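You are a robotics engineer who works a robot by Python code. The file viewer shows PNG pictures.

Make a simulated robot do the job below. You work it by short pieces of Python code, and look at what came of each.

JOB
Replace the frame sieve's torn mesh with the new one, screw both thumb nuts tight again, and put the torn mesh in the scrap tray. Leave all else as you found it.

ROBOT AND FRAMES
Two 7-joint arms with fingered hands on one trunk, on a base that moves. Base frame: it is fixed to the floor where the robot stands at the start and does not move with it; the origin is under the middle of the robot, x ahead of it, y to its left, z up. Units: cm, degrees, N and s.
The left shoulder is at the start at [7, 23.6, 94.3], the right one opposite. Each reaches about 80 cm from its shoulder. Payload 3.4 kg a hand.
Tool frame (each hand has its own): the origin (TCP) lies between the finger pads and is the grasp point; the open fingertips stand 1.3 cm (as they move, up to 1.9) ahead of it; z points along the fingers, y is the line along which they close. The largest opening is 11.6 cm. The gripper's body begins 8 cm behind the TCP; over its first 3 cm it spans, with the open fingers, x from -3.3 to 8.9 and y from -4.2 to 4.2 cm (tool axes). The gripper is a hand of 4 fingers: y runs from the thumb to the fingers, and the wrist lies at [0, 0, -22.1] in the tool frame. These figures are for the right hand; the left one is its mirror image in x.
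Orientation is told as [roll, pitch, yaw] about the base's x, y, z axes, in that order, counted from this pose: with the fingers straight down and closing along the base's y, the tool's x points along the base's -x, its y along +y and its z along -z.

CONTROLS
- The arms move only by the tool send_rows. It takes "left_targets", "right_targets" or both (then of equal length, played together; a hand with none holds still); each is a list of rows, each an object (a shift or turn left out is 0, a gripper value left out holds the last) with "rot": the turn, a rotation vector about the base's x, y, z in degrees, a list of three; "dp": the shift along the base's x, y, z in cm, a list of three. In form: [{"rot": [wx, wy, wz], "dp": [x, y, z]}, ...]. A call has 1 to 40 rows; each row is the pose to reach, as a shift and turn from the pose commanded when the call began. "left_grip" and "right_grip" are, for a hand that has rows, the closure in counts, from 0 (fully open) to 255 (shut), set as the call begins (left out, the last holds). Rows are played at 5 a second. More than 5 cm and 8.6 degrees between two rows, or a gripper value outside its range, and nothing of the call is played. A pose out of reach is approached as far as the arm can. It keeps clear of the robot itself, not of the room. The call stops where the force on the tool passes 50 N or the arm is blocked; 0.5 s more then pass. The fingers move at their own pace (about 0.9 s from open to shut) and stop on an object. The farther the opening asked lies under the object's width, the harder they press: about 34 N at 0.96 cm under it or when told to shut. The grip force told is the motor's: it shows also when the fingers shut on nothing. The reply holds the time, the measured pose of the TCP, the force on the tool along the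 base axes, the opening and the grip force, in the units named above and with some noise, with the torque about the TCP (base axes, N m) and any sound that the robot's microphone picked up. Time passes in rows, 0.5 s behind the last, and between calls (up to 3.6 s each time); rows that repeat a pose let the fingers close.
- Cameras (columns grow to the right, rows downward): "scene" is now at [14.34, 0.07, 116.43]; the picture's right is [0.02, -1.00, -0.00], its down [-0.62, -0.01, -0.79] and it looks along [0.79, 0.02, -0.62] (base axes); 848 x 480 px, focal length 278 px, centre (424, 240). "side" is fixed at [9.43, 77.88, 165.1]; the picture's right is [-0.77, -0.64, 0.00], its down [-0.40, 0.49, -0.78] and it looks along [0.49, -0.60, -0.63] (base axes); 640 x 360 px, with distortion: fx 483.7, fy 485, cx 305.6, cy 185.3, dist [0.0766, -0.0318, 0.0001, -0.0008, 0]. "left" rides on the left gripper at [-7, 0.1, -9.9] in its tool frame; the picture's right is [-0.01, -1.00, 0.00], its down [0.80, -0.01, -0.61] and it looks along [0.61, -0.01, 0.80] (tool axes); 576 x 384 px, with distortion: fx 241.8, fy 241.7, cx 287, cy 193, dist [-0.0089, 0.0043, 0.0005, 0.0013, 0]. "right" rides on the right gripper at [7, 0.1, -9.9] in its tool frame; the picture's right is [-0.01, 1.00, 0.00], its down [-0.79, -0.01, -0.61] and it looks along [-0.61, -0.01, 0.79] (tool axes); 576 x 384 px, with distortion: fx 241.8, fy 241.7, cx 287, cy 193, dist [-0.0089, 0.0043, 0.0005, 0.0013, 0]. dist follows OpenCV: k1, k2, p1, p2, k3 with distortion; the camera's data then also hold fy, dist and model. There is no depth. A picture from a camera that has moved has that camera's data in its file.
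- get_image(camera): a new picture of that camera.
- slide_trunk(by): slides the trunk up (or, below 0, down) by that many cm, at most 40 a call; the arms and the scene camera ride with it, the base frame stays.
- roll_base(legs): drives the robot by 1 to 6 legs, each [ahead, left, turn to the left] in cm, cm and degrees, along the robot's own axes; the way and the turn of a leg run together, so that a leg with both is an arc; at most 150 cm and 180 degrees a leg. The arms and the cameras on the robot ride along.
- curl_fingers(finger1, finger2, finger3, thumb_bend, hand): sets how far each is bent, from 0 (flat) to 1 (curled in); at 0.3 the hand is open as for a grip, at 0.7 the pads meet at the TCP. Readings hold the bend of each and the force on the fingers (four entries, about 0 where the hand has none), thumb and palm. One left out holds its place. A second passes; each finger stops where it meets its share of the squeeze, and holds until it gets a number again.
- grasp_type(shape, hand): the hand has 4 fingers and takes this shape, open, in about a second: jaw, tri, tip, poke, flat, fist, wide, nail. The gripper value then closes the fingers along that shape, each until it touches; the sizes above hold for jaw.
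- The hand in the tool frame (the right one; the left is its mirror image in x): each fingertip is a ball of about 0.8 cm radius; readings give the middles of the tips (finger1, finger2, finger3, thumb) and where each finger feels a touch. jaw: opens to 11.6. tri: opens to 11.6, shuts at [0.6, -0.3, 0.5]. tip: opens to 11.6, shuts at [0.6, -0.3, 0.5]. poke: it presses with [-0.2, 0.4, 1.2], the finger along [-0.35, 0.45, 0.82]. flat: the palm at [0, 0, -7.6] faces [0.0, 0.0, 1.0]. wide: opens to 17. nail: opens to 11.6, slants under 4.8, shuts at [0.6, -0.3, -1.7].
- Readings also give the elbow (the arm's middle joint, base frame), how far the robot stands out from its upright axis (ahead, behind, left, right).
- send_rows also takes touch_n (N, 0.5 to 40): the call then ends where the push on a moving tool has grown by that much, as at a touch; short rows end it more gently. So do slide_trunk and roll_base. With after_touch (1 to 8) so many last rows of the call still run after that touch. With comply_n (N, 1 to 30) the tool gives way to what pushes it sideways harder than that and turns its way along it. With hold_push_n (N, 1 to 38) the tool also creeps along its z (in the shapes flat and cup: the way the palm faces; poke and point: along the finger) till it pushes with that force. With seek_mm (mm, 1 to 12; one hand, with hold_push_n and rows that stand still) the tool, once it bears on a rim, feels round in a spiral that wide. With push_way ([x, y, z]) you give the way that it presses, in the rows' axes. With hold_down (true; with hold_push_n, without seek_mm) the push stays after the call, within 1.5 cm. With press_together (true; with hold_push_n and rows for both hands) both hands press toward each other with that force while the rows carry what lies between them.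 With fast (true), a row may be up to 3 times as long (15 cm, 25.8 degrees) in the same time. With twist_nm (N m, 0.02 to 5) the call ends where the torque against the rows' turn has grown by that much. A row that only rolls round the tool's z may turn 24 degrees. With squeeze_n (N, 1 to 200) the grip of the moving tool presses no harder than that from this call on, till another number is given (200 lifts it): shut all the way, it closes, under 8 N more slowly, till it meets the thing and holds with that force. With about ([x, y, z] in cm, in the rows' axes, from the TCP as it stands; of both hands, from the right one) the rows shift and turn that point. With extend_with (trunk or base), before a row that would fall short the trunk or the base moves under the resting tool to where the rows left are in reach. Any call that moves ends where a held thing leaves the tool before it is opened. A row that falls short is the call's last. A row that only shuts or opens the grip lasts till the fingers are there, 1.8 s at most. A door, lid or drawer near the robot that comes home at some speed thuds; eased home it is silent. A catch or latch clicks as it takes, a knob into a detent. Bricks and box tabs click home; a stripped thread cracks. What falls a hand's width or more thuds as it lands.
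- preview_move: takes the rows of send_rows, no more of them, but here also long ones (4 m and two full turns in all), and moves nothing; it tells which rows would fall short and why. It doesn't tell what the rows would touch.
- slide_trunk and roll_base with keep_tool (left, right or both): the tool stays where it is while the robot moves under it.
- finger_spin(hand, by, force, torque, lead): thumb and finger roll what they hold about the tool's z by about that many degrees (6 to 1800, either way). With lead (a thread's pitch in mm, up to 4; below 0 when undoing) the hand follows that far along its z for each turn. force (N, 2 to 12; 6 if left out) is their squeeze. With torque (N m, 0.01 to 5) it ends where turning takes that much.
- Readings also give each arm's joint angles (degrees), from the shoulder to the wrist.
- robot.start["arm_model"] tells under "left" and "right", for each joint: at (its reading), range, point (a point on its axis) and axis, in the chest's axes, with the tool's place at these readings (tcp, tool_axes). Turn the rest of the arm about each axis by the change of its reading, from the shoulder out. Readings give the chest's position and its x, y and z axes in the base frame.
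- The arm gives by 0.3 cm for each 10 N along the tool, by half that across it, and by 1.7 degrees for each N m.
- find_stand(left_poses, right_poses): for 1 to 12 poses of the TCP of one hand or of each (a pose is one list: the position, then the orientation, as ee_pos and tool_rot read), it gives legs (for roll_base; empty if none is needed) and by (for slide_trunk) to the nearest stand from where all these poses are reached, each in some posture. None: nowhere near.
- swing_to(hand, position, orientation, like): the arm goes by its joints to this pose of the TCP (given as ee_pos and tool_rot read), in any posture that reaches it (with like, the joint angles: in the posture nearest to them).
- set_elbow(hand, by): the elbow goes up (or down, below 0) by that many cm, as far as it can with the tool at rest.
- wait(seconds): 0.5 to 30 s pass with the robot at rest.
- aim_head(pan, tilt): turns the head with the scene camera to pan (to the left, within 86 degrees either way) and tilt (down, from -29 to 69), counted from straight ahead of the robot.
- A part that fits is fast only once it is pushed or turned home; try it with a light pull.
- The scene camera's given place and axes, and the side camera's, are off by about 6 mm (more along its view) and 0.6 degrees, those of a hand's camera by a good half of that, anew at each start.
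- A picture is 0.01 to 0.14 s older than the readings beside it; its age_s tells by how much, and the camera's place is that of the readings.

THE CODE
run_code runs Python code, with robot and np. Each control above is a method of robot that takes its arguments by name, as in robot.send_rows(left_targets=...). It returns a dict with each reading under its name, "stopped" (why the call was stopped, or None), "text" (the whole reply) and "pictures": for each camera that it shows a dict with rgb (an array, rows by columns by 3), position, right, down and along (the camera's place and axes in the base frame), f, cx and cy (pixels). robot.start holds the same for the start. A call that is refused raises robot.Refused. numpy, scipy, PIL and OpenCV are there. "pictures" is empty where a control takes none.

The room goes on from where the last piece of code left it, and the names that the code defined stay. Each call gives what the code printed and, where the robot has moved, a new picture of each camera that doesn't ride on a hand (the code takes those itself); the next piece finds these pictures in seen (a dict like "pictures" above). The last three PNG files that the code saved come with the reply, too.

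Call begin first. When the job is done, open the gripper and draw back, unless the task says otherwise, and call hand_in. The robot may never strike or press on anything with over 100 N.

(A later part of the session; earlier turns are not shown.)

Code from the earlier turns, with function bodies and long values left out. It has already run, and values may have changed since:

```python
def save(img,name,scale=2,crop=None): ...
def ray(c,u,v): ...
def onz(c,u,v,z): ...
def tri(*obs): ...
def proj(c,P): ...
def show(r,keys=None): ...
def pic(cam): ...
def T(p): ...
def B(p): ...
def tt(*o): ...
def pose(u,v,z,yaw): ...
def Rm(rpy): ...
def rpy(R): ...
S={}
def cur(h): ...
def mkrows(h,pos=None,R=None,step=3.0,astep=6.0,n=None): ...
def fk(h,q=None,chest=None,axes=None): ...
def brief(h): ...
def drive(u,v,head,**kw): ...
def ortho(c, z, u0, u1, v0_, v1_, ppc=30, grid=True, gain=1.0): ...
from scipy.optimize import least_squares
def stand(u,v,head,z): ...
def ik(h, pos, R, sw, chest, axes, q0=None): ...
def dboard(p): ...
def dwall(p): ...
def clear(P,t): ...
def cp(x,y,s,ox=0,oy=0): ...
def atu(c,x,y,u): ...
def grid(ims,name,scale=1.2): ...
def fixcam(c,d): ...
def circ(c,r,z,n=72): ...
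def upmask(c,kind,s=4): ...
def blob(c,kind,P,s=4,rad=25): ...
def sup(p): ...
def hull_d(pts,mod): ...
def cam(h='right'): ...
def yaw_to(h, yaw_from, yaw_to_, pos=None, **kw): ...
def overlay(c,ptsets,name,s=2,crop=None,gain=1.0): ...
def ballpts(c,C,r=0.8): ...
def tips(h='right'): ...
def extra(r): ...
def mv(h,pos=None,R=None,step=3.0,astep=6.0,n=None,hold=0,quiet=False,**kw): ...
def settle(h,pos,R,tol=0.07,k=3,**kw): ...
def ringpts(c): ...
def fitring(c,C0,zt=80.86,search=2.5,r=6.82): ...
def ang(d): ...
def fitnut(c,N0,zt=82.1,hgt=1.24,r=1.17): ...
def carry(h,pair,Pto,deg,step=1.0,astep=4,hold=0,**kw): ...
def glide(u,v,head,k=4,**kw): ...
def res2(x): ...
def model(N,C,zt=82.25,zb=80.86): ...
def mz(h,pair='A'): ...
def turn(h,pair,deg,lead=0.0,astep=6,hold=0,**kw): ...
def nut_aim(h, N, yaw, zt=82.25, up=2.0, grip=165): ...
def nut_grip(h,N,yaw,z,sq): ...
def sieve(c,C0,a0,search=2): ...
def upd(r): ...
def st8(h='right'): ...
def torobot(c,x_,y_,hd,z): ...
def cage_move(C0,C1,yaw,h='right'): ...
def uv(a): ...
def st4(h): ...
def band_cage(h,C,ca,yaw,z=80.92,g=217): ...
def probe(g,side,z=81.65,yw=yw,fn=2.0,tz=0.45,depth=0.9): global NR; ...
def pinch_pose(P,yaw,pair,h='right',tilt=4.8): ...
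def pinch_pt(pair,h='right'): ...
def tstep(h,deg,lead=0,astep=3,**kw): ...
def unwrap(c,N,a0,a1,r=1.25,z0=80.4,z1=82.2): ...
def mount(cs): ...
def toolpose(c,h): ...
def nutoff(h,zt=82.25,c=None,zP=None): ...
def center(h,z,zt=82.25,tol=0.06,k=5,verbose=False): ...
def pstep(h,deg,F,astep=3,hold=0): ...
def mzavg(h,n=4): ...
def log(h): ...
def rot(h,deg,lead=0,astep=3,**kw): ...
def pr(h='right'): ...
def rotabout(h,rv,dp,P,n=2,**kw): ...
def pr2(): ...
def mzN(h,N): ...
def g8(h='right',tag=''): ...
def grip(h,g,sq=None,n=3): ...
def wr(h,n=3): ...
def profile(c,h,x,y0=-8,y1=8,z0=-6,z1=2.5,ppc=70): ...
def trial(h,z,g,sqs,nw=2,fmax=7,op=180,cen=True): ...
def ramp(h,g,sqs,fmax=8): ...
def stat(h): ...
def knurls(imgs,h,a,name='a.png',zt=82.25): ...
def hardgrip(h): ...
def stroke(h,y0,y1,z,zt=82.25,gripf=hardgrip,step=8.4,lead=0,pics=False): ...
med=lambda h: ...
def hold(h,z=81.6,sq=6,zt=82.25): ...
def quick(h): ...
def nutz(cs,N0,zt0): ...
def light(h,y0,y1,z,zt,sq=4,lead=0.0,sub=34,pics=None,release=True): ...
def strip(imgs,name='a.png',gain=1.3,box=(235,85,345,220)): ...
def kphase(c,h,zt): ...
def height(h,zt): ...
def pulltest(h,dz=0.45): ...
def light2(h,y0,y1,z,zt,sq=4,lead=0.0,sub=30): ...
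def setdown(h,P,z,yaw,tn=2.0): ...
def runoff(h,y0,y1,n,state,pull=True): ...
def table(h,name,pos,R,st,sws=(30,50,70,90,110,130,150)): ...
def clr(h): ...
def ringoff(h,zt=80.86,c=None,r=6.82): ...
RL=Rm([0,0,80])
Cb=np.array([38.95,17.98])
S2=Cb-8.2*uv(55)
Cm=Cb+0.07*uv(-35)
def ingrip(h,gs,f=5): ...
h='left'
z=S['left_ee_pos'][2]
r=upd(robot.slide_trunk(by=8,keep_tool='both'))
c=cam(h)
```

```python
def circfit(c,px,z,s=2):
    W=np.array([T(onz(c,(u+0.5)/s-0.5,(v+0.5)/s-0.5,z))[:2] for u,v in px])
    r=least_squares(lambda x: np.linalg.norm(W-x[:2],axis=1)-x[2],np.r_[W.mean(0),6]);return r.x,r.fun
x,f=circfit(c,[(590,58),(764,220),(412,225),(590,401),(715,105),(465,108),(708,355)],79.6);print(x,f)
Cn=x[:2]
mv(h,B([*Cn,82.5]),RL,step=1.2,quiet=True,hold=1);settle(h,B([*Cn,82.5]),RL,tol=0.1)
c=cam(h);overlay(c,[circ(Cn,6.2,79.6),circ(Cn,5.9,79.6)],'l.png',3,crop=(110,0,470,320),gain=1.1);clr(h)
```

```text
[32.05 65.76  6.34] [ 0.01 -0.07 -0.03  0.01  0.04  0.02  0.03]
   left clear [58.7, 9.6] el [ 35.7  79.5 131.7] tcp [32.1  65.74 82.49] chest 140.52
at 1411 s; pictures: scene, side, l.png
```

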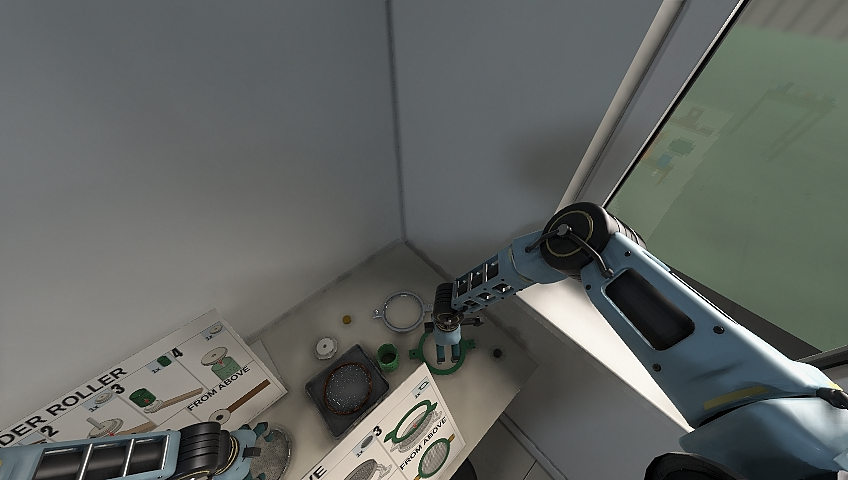

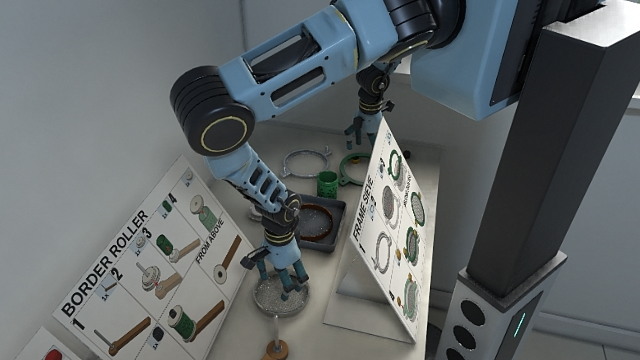

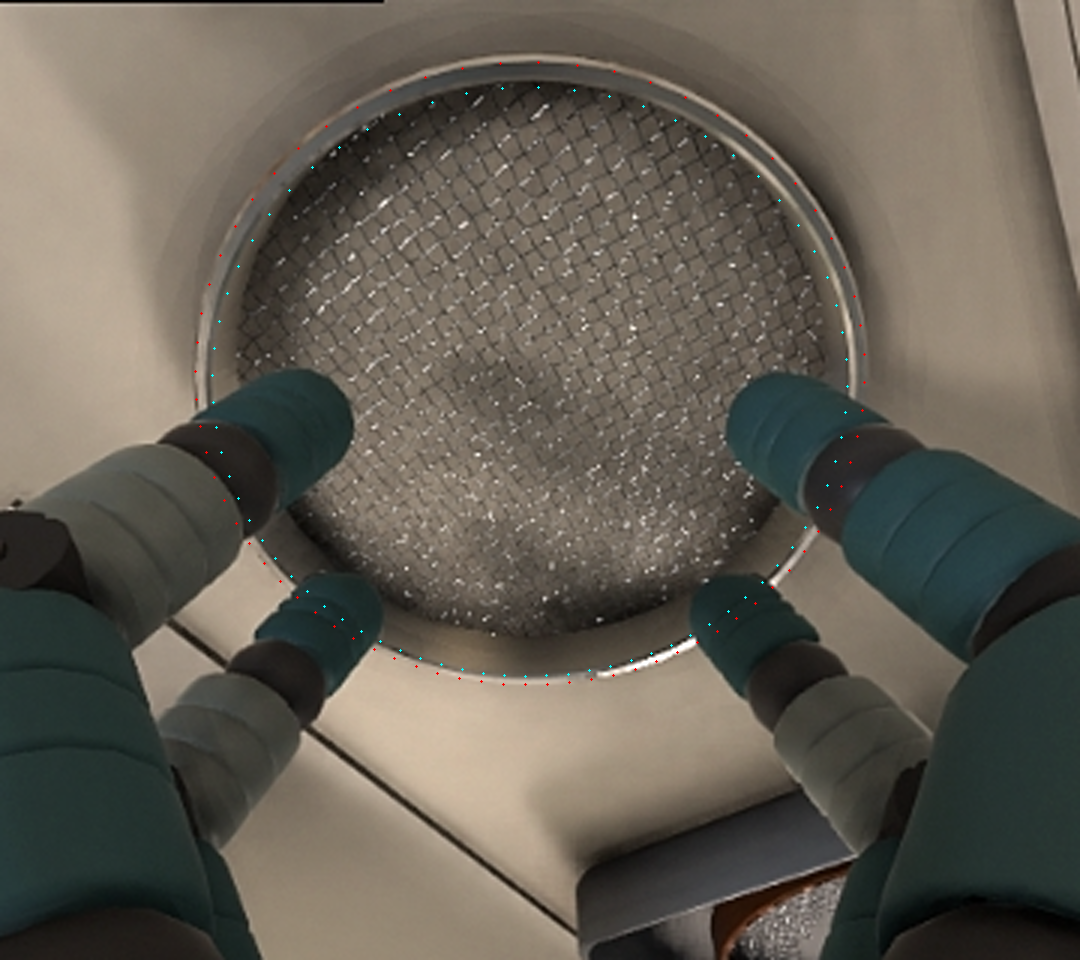

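```python
table('left','new',B([*Cn,80]),RL,(-5.3,49.05,-12.4,131),sws=(30,50,70,90))
r=upd(robot.slide_trunk(by=-8,keep_tool='both'));extra(r);clr('left');clr('right');brief(h)
settle(h,B([*Cn,82.0]),RL,tol=0.1)
r=mv(h,B([*Cn,79.85]),RL,step=0.25,quiet=True,touch_n=2.5,hold=1);st4(h)
print(ingrip(h,[100,82,72,67],f=4.5));upd(robot.wait(seconds=1));st4(h)
c=cam(h);save(np.clip(c['rgb']*1.1,0,255).astype(np.uint8),'l.png',2)
```

```text
new (-5.3, 49.05, -12.4, 131) d 33.8 err 0.0
     (50, (np.float64(58.7), np.float64(9.9)), [33.0, 84.0, 127.0])
     (70, (np.float64(58.7), np.float64(9.1)), [26.0, 87.0, 123.0])
     (90, (np.float64(58.7), np.float64(6.3)), [19.0, 88.0, 119.0])
   left clear [58.8, 9.6] el [ 33.1  84.4 129. ] tcp [32.03 65.88 82.61] chest 132.51
   right clear [4.9, 7.4] el [  6.4   8.  132.8] tcp [21.49 17.55 85.99] chest 132.51
left stop: None | T [32.03 65.88 82.61] B [57.19, 28.64, 82.61] rot [-0.1, -0.3, 79.9] F [0.3, 0.4, 0.6] M [-0.01, 0.01, 0.0] w 5.47 ff 0.1
   q [53.7, 87.2, -119.8, 123.3, -142.9, 41.8, 64.2] sh [ 14.81  64.14 132.47] el [ 33.11  84.39 129.  ] wr [ 31.93  65.84 104.84] t 1413.3
   left tcp [32.03 65.77 79.77] w 5.47 gf 0.0 tips [[3.49, 0.36], [3.54, 0.39], [-3.55, 0.42], [-3.58, 0.33]] ff [0.0, 0.0, 0.1, 0.1, 0.0, 0.0] F [0.2, 0.0, 0.1] touch None
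g 100   left tcp [32.03 65.77 79.77] w 6.92 gf 0.0 tips [[4.25, 0.55], [4.31, 0.41], [-4.29, 0.38], [-4.37, 0.36]] ff [0.0, 0.0, 0.1, 0.1, 0.1, 0.0] F [0.4, 1.0, -0.4] touch None
g 82   left tcp [32.02 65.77 79.77] w 7.66 gf 0.0 tips [[4.67, 0.56], [4.67, 0.52], [-4.66, 0.52], [-4.67, 0.38]] ff [0.3, 0.8, 1.0, 0.0, 0.3, 0.0] F [0.1, 0.2, -0.9] touch [None, [2.38, 5.37, 0.58], [2.45, -5.44, 0.64], None]
g 72   left tcp [32.   65.77 79.8 ] w 8.11 gf 0.0 tips [[4.67, 0.56], [4.54, 0.35], [-4.66, 0.52], [-4.9, 0.46]] ff [5.0, 6.7, 5.0, 0.0, 7.1, 0.0] F [-0.3, 0.6, 2.1] touch [[-2.3, 5.37, 0.56], [2.35, 5.47, 0.61], [2.35, -5.53, 0.64], [-2.35, -5.47, 0.62]]
True
   left tcp [31.99 65.76 79.78] w 7.92 gf 0.0 tips [[4.67, 0.56], [4.54, 0.35], [-4.66, 0.52], [-4.9, 0.46]] ff [8.0, 10.1, 8.9, 0.0, 10.1, 0.1] F [-0.5, -0.3, 0.0] touch [[-2.32, 5.42, 0.57], [2.31, 5.43, 0.59], [2.31, -5.46, 0.58], [-2.29, -5.49, 0.57]]
at 1423 s; pictures: scene, side, l.png
```

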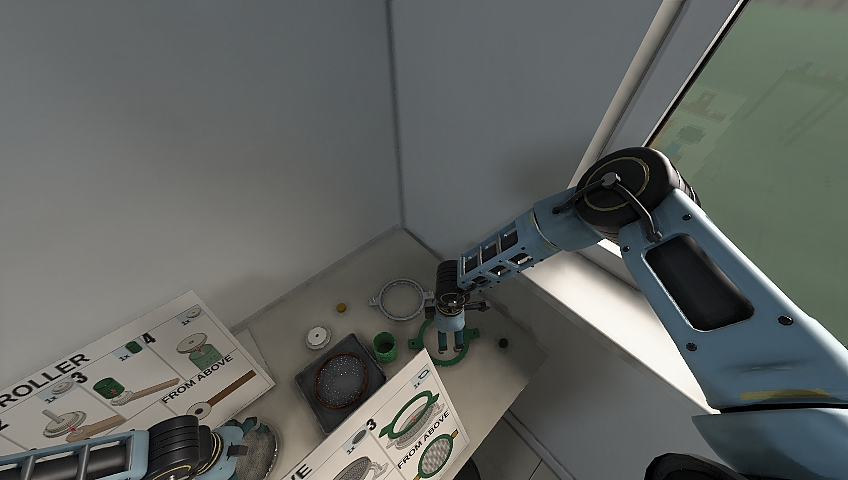

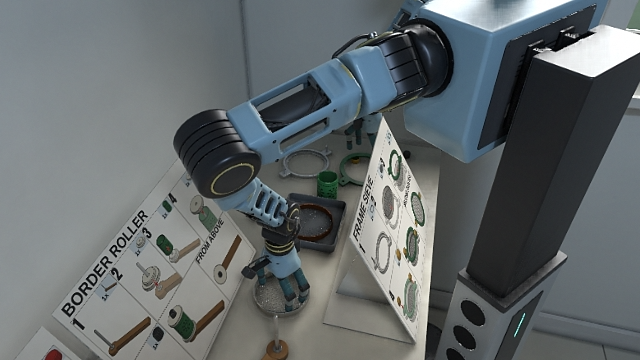

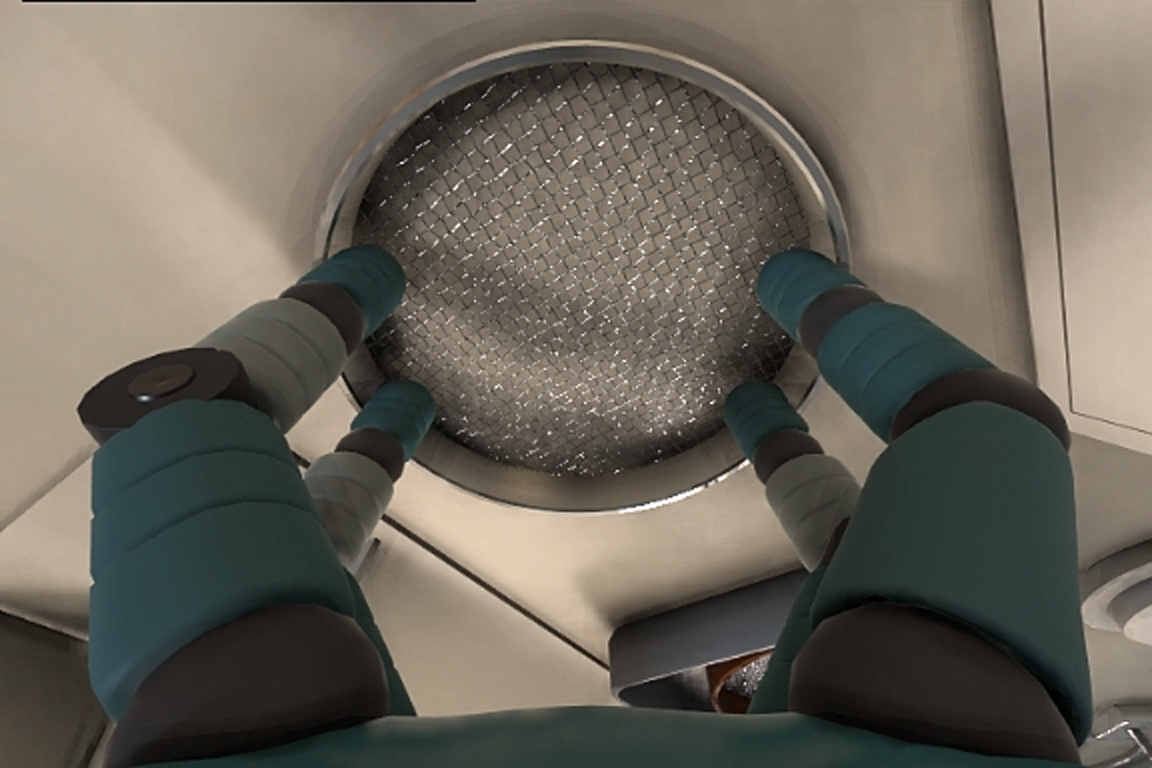

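```python
upd(robot.send_rows(left_targets=[{'dp':[0,0,0.3]}]+[{'dp':[0,0,0.7]}]*2));print(S['left_mean force'],S['left_finger forces'],S['left_width'])
def go(h,P,R,step=2.0,**kw):
    r=mv(h,B(P),R,step=step,quiet=True,**kw);assert not r['stopped'],r['stopped'];return r
go(h,[*Cn,84.2],RL,1.2);go(h,[34,52,84.2],RL,2.5);clr(h);go(h,[39,38,84.2],RL,2.5);go(h,[40,32,84],RL,2.5);clr(h);print(S['left_finger forces'],S['left_width'])
r=upd(robot.slide_trunk(by=-9,keep_tool='both'));extra(r);clr('left');clr('right');assert not r['stopped']
go(h,[38.87,17.9,84],RL,2.0,hold=1);settle(h,B([38.87,17.9,84]),RL,tol=0.1);print(S['left_finger forces'],S['left_width'],T(S['left_ee_pos']))
c=cam(h);overlay(c,[circ(Cm,6.88,79.0),np.array([B([*S2,81.5]),B([*S2,79])])],'l.png',3,crop=(110,0,470,320),gain=1.3)
```

```text
Traceback (most recent call last):
  File "code150", line 1, in <module>
    upd(robot.send_rows(left_targets=[{'dp':[0,0,0.3]}]+[{'dp':[0,0,0.7]}]*2));print(S['left_mean force'],S['left_finger forces'],S['left_width'])
                                                                                     ~^^^^^^^^^^^^^^^^^^^
KeyError: 'left_mean force'
at 1424 s; pictures: scene, side
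```

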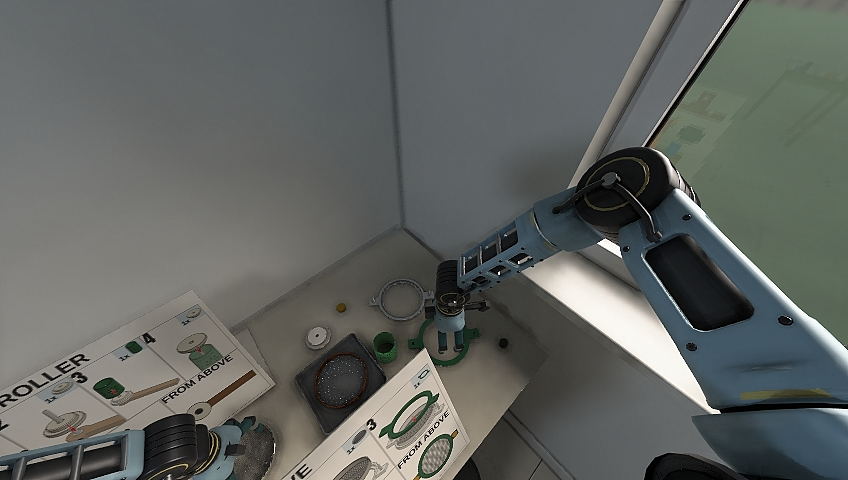

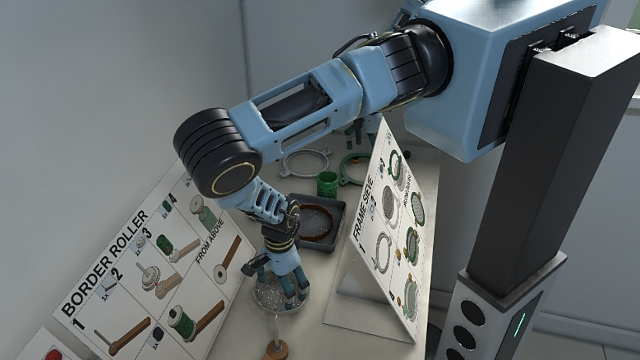

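```python
print(S['left_finger forces'],S['left_width'])
assert min(S['left_finger forces'][i] for i in(0,1,2,4))>3
def go(h,P,R,step=2.0,**kw):
    r=mv(h,B(P),R,step=step,quiet=True,**kw);assert not r['stopped'],r['stopped'];return r
go(h,[*Cn,84.2],RL,1.2);go(h,[34,52,84.2],RL,2.5);clr(h);go(h,[39,38,84.2],RL,2.5);go(h,[40,32,84],RL,2.5);clr(h);print(S['left_finger forces'],S['left_width'])
r=upd(robot.slide_trunk(by=-9,keep_tool='both'));extra(r);clr('left');clr('right');assert not r['stopped']
go(h,[38.87,17.9,84],RL,2.0,hold=1);settle(h,B([38.87,17.9,84]),RL,tol=0.1);print(S['left_finger forces'],S['left_width'],T(S['left_ee_pos']))
c=cam(h);overlay(c,[circ(Cm,6.88,79.0),np.array([B([*S2,81.5]),B([*S2,79])])],'l.png',3,crop=(110,0,470,320),gain=1.3)
```

```text
[11.1, 13.7, 12.4, 0.0, 15.0, 0.1] 7.88
   left clear [45.8, 11.6] el [ 38.3  76.  124.7] tcp [34.05 51.8  84.18] chest 132.54
   left clear [28.9, 17.8] el [ 39.2  58.8 120.8] tcp [40.11 31.99 84.  ] chest 132.45
[24.1, 26.7, 23.1, 0.1, 27.4, 0.1] 8.02
   left clear [28.9, 11.0] el [ 41.1  60.9 116.1] tcp [40.12 31.96 84.04] chest 123.39
   right clear [5.7, 7.4] el [  3.7   6.4 130.2] tcp [21.54 17.51 86.01] chest 123.39
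[24.1, 26.6, 23.0, 0.1, 27.2, 0.0] 8.06 [38.8  17.82 84.09]
at 1438 s; pictures: scene, side, l.png
```

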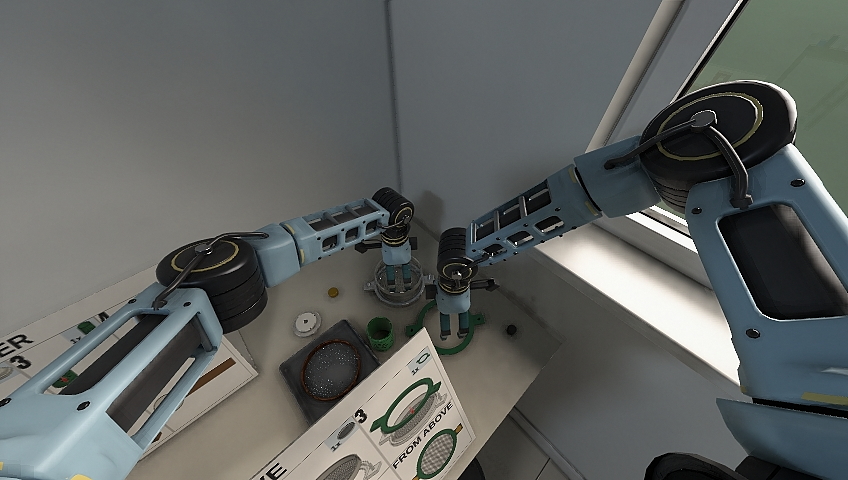

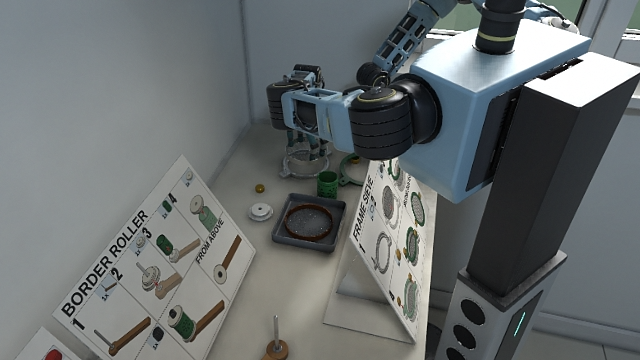

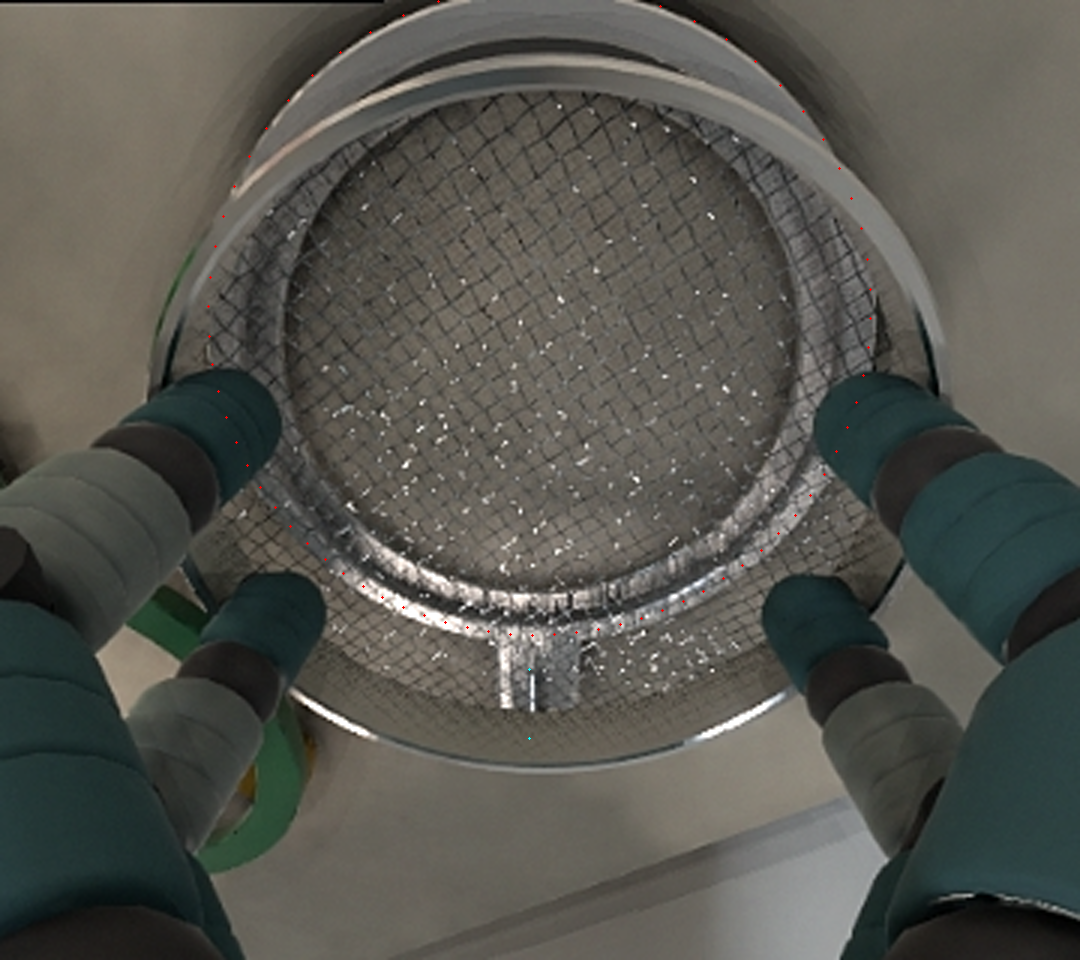

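```python
import inspect
cl=cam('left');cr=cam('right')
save(np.clip(cl['rgb']*1.3,0,255).astype(np.uint8),'a.png',2);save(np.clip(cr['rgb']*1.3,0,255).astype(np.uint8),'b.png',2)
save(pic('scene'),'c.png',2)
```

```text
at 1438 s; pictures: a.png, b.png, c.png
```

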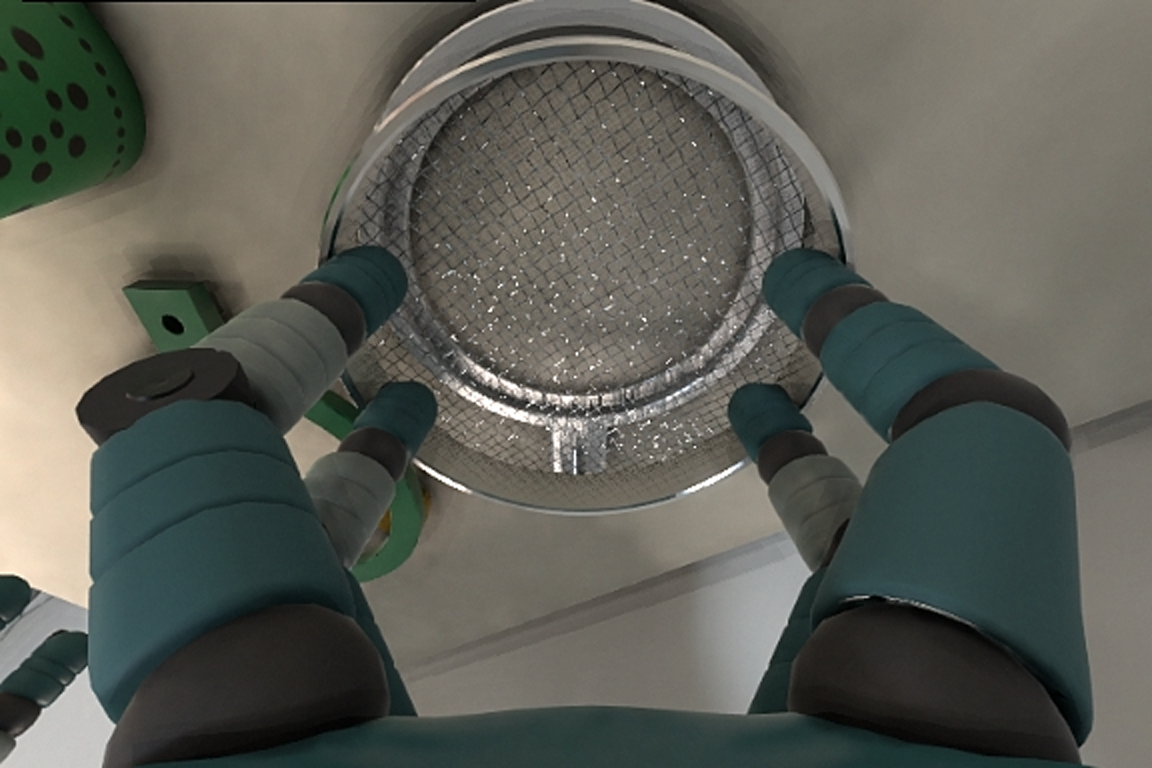

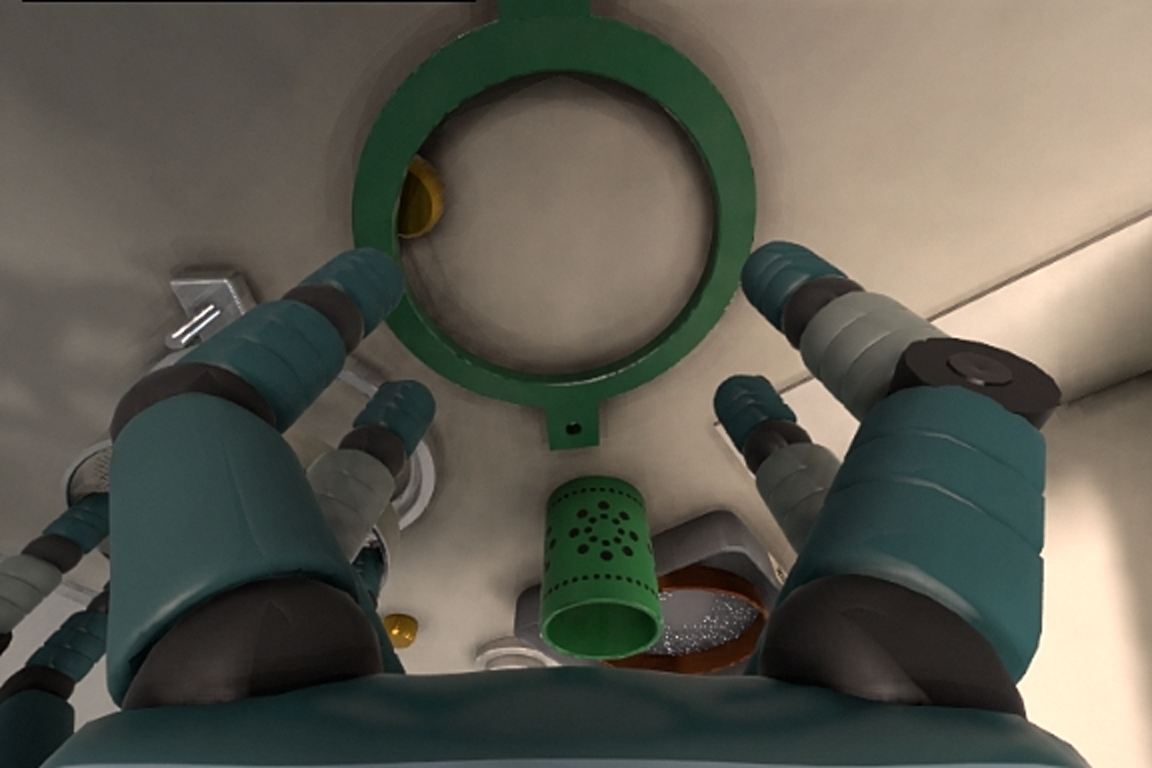

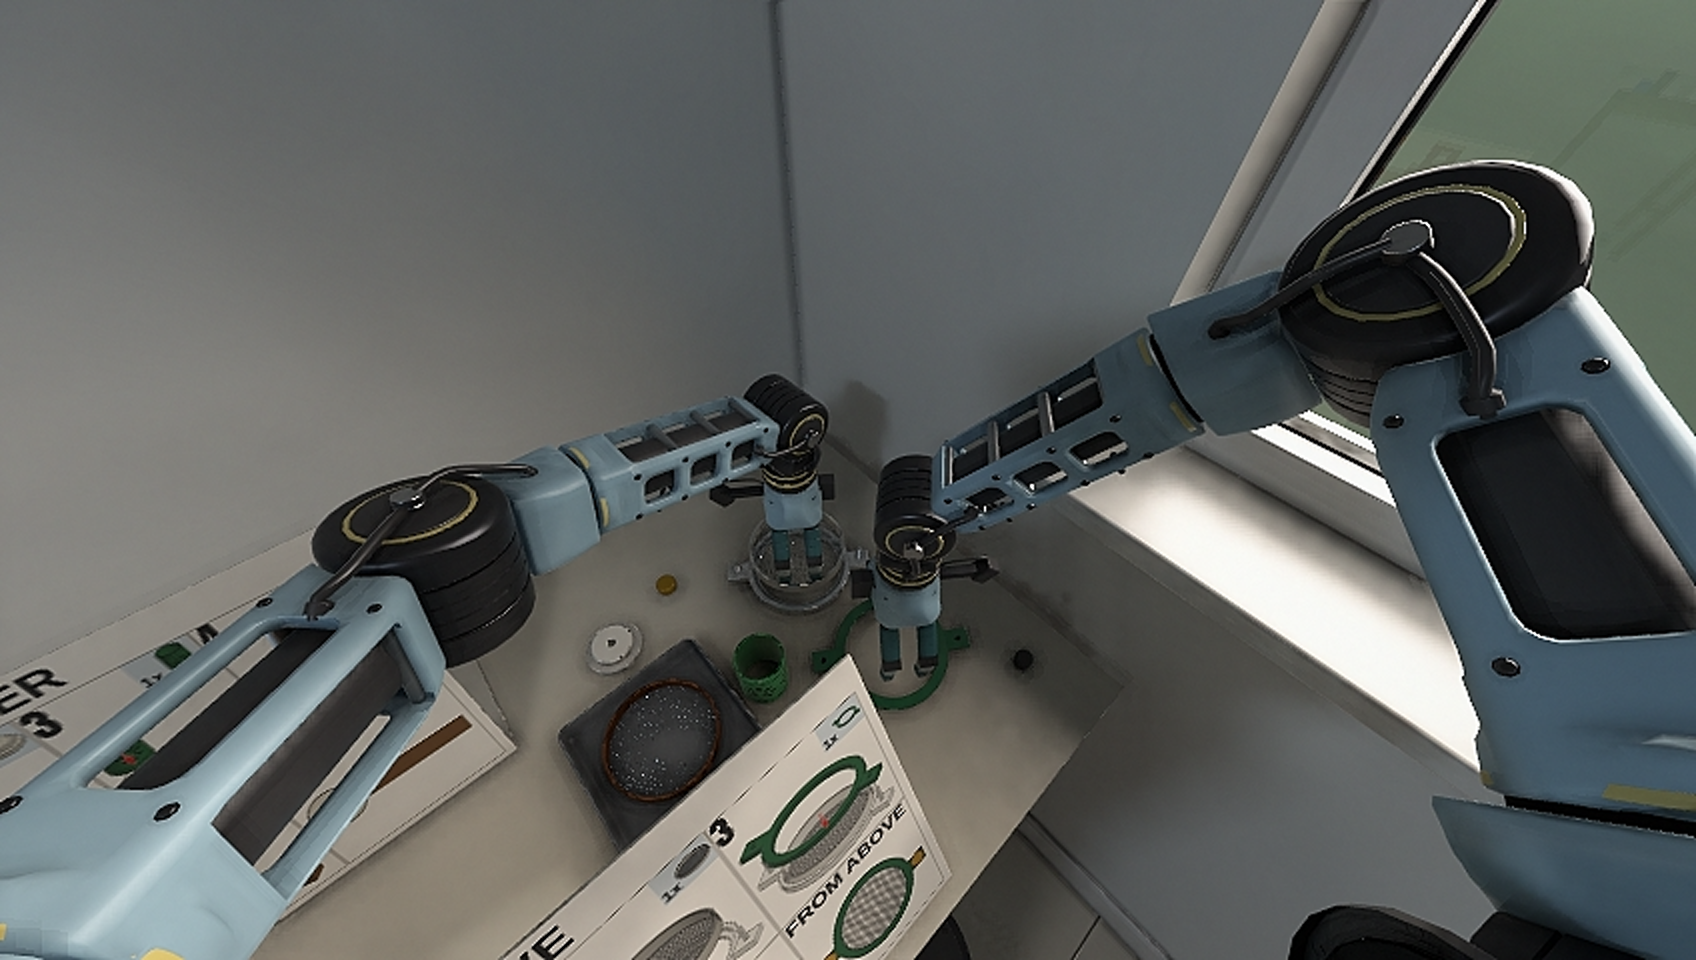

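```python
st4('left');print(S['left_tool_rot'],Cm,Cb)
go('left',[38.85,17.82,81.5],RL,step=0.5,touch_n=3)
settle('left',B([38.85,17.82,81.5]),RL)
st4('left')
cl=cam('left');print(T(toolpose(cl,'left')[0]))
overlay(cl,[circ(Cm,6.9,79.0)],'a.png',s=3,crop=(100,0,480,300),gain=1.3)
sc=pic('scene');save(np.clip(sc['rgb']*1.5,0,255).astype(np.uint8),'b.png',8,crop=(350,235,450,325))
```

```text
left tcp [38.8  17.82 84.09] w 8.06 gf 0.0 tips [[4.62, 0.52], [4.63, 0.46], [-4.87, 0.52], [-4.86, 0.44]] ff [24.1, 26.6, 23.0, 0.1, 27.2, 0.0] F [-0.3, -0.7, -0.5] touch [[-2.39, 5.31, 0.67], [2.31, 5.33, 0.65], [2.3, -5.62, 0.57], [-2.3, -5.6, 0.59]]
[0.1, 0.0, 79.9] [39.01 17.94] [38.95 17.98]
   left tcp [39.   17.75 81.58] w 8.02 gf 0.1 tips [[4.61, 0.45], [4.51, 0.51], [-4.93, 0.49], [-4.86, 0.44]] ff [24.3, 27.0, 23.7, 0.1, 28.7, 0.0] F [0.1, 0.0, -0.3] touch [[-2.29, 5.27, 0.53], [2.32, 5.25, 0.62], [2.29, -5.61, 0.6], [-2.29, -5.55, 0.6]]
[39.01 17.79 81.63]
at 1442 s; pictures: scene, side, a.png, b.png
```

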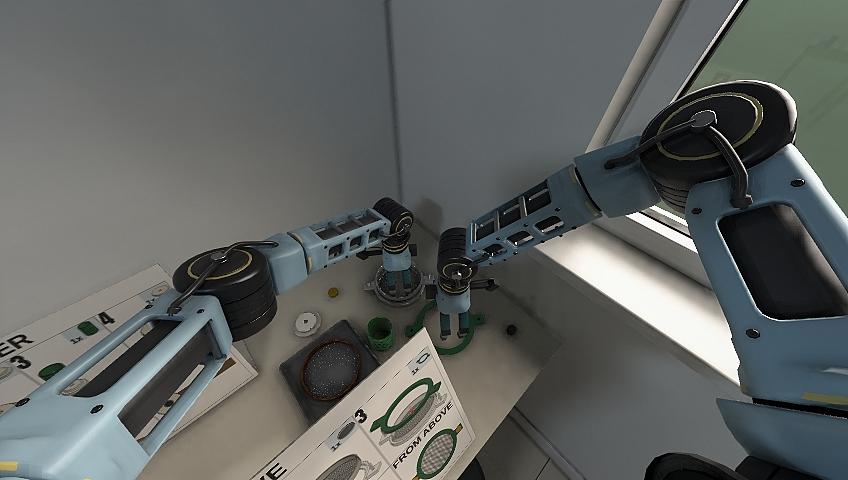

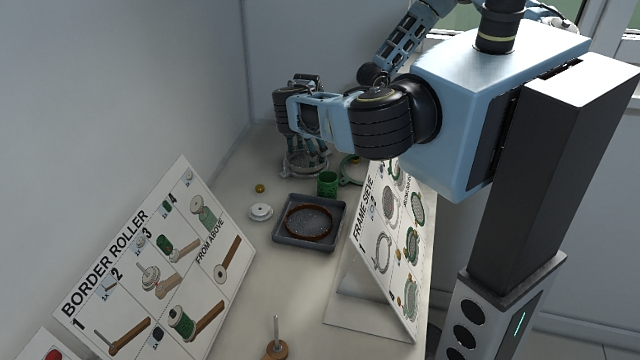

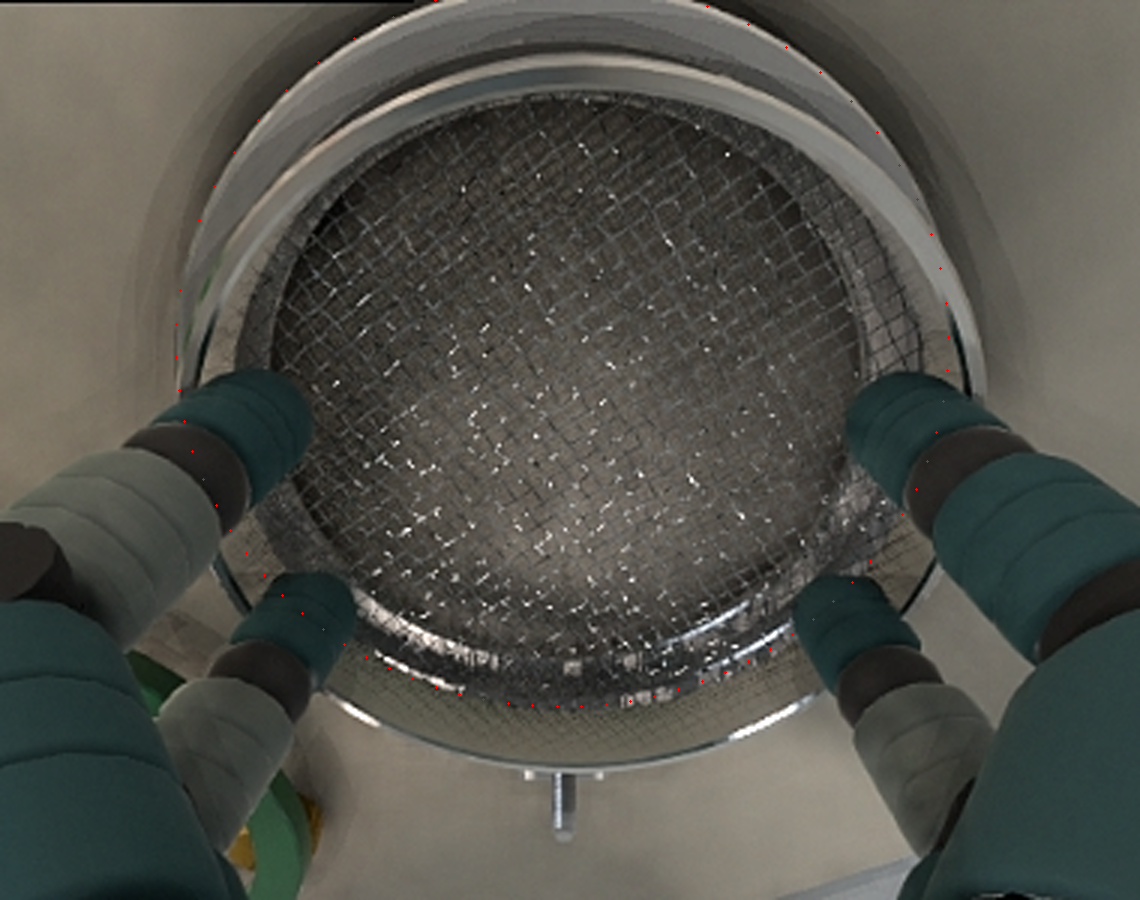

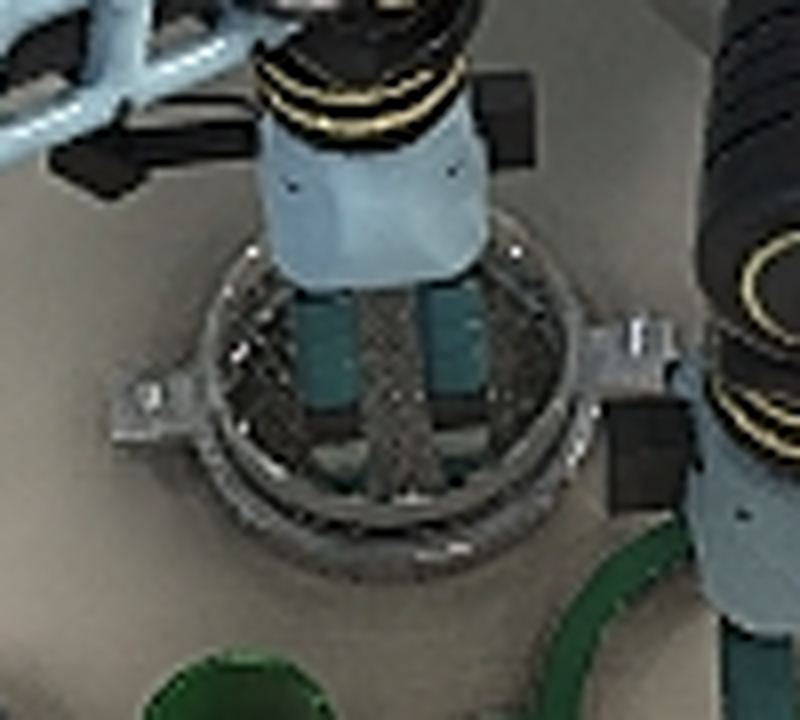

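```python
P=B([38.8,17.98,81.3])
mv('left',P,RL,n=2,hold=1,quiet=True);settle('left',P,RL,tol=0.05)
st4('left')
cl=cam('left');p,R=toolpose(cl,'left');print(T(p))
Cme=T(p+R@np.array([0,-0.16,0]))
print('mesh c',Cme)
overlay(cl,[circ(Cm,6.9,79.0,120),circ(Cme[:2],6.22,Cme[2]-0.27,120)],'a.png',s=4,crop=(140,0,440,290),gain=1.3)
```

```text
left tcp [38.77 17.97 81.24] w 8.01 gf 0.0 tips [[4.61, 0.45], [4.51, 0.51], [-4.93, 0.49], [-4.86, 0.44]] ff [24.0, 26.7, 23.6, 0.2, 28.8, 0.1] F [0.4, -0.7, -0.9] touch [[-2.34, 5.37, 0.66], [2.34, 5.3, 0.56], [2.3, -5.61, 0.6], [-2.22, -5.6, 0.57]]
[38.88 17.85 81.31]
mesh c [39.01 17.76 81.31]
at 1444 s; pictures: scene, side, a.png
```

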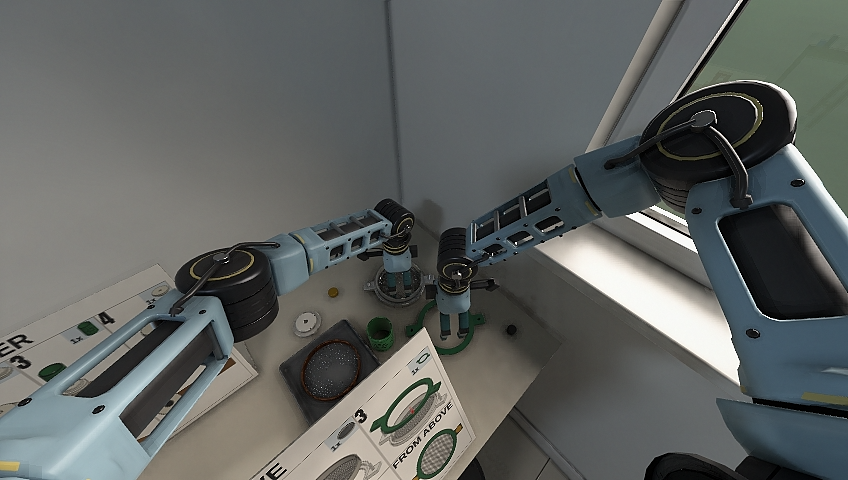

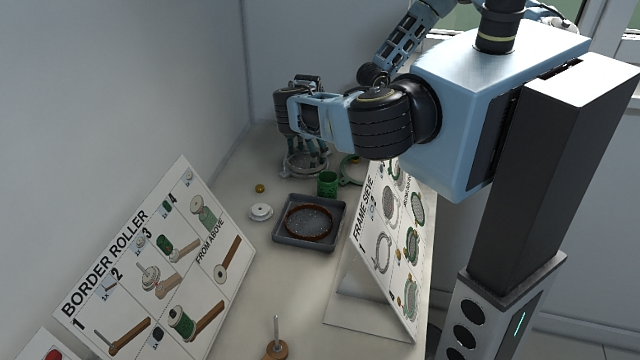

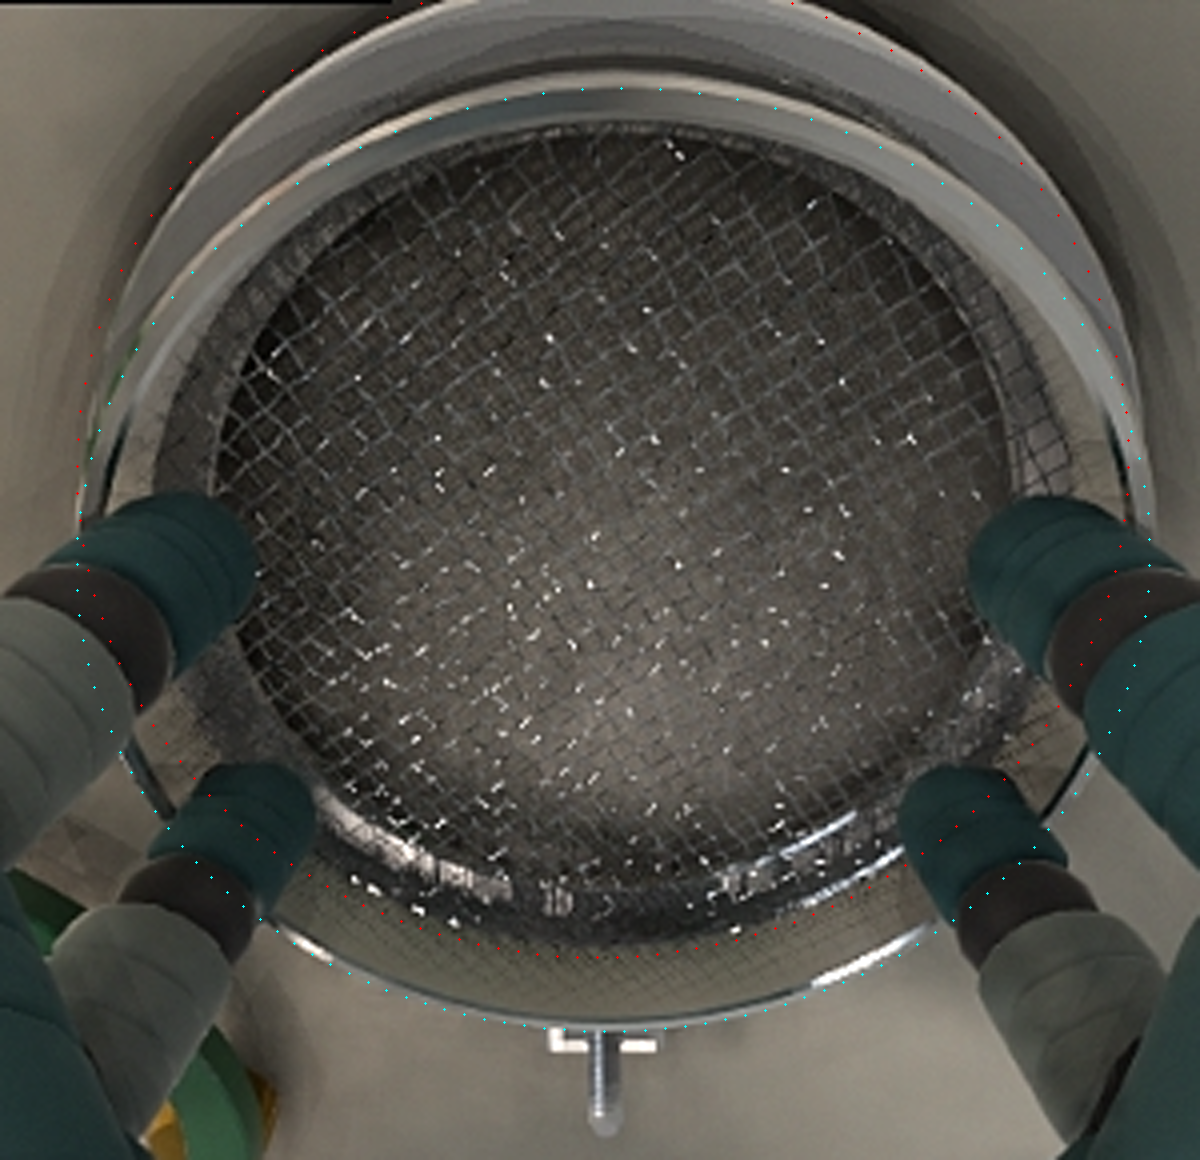

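```python
p,_=cur('left')
d=B([0.04,0.06])-B([0,0])
rows=[{'dp':[d[0],d[1],-0.12*(i+1)]} for i in range(10)]
r=upd(robot.send_rows(left_targets=rows,touch_n=2.5));extra(r);print(r['stopped'])
upd(robot.wait(seconds=0.5));st4('left');print(S['left_mean force'],S['left_wrist_torque'])
cl=cam('left');p,R=toolpose(cl,'left');print(T(p))
Cme=T(p+R@np.array([0,-0.16,0]))
overlay(cl,[circ(Cm,6.9,79.0,120),circ(Cme[:2],6.22,Cme[2]-0.27,120)],'a.png',s=4,crop=(140,0,440,290),gain=1.3)
sc=pic('scene');save(np.clip(sc['rgb']*1.5,0,255).astype(np.uint8),'b.png',8,crop=(350,235,450,325))
```

```text
>> ["stopped in row 10 (left hand): the force on the tool changed by as much as was asked; the commanded pose now lies on the row's line, as far along as the tool got"]
stopped in row 10 (left hand): the force on the tool changed by as much as was asked; the commanded pose now lies on the row's line, as far along as the tool got
   left tcp [38.82 18.04 80.41] w 7.89 gf 0.1 tips [[4.61, 0.45], [4.51, 0.51], [-4.93, 0.49], [-4.86, 0.44]] ff [25.3, 26.5, 23.5, 0.1, 28.2, 0.0] F [-0.2, 0.1, 0.1] touch [[-2.3, 5.3, 0.61], [2.35, 5.16, 0.67], [2.35, -5.63, 0.5], [-2.27, -5.74, 0.49]]
[-0.11, -0.28, 0.38] [-0.06, 0.01, 0.02]
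[38.85 18.01 80.35]
at 1448 s; pictures: scene, side, a.png, b.png
```

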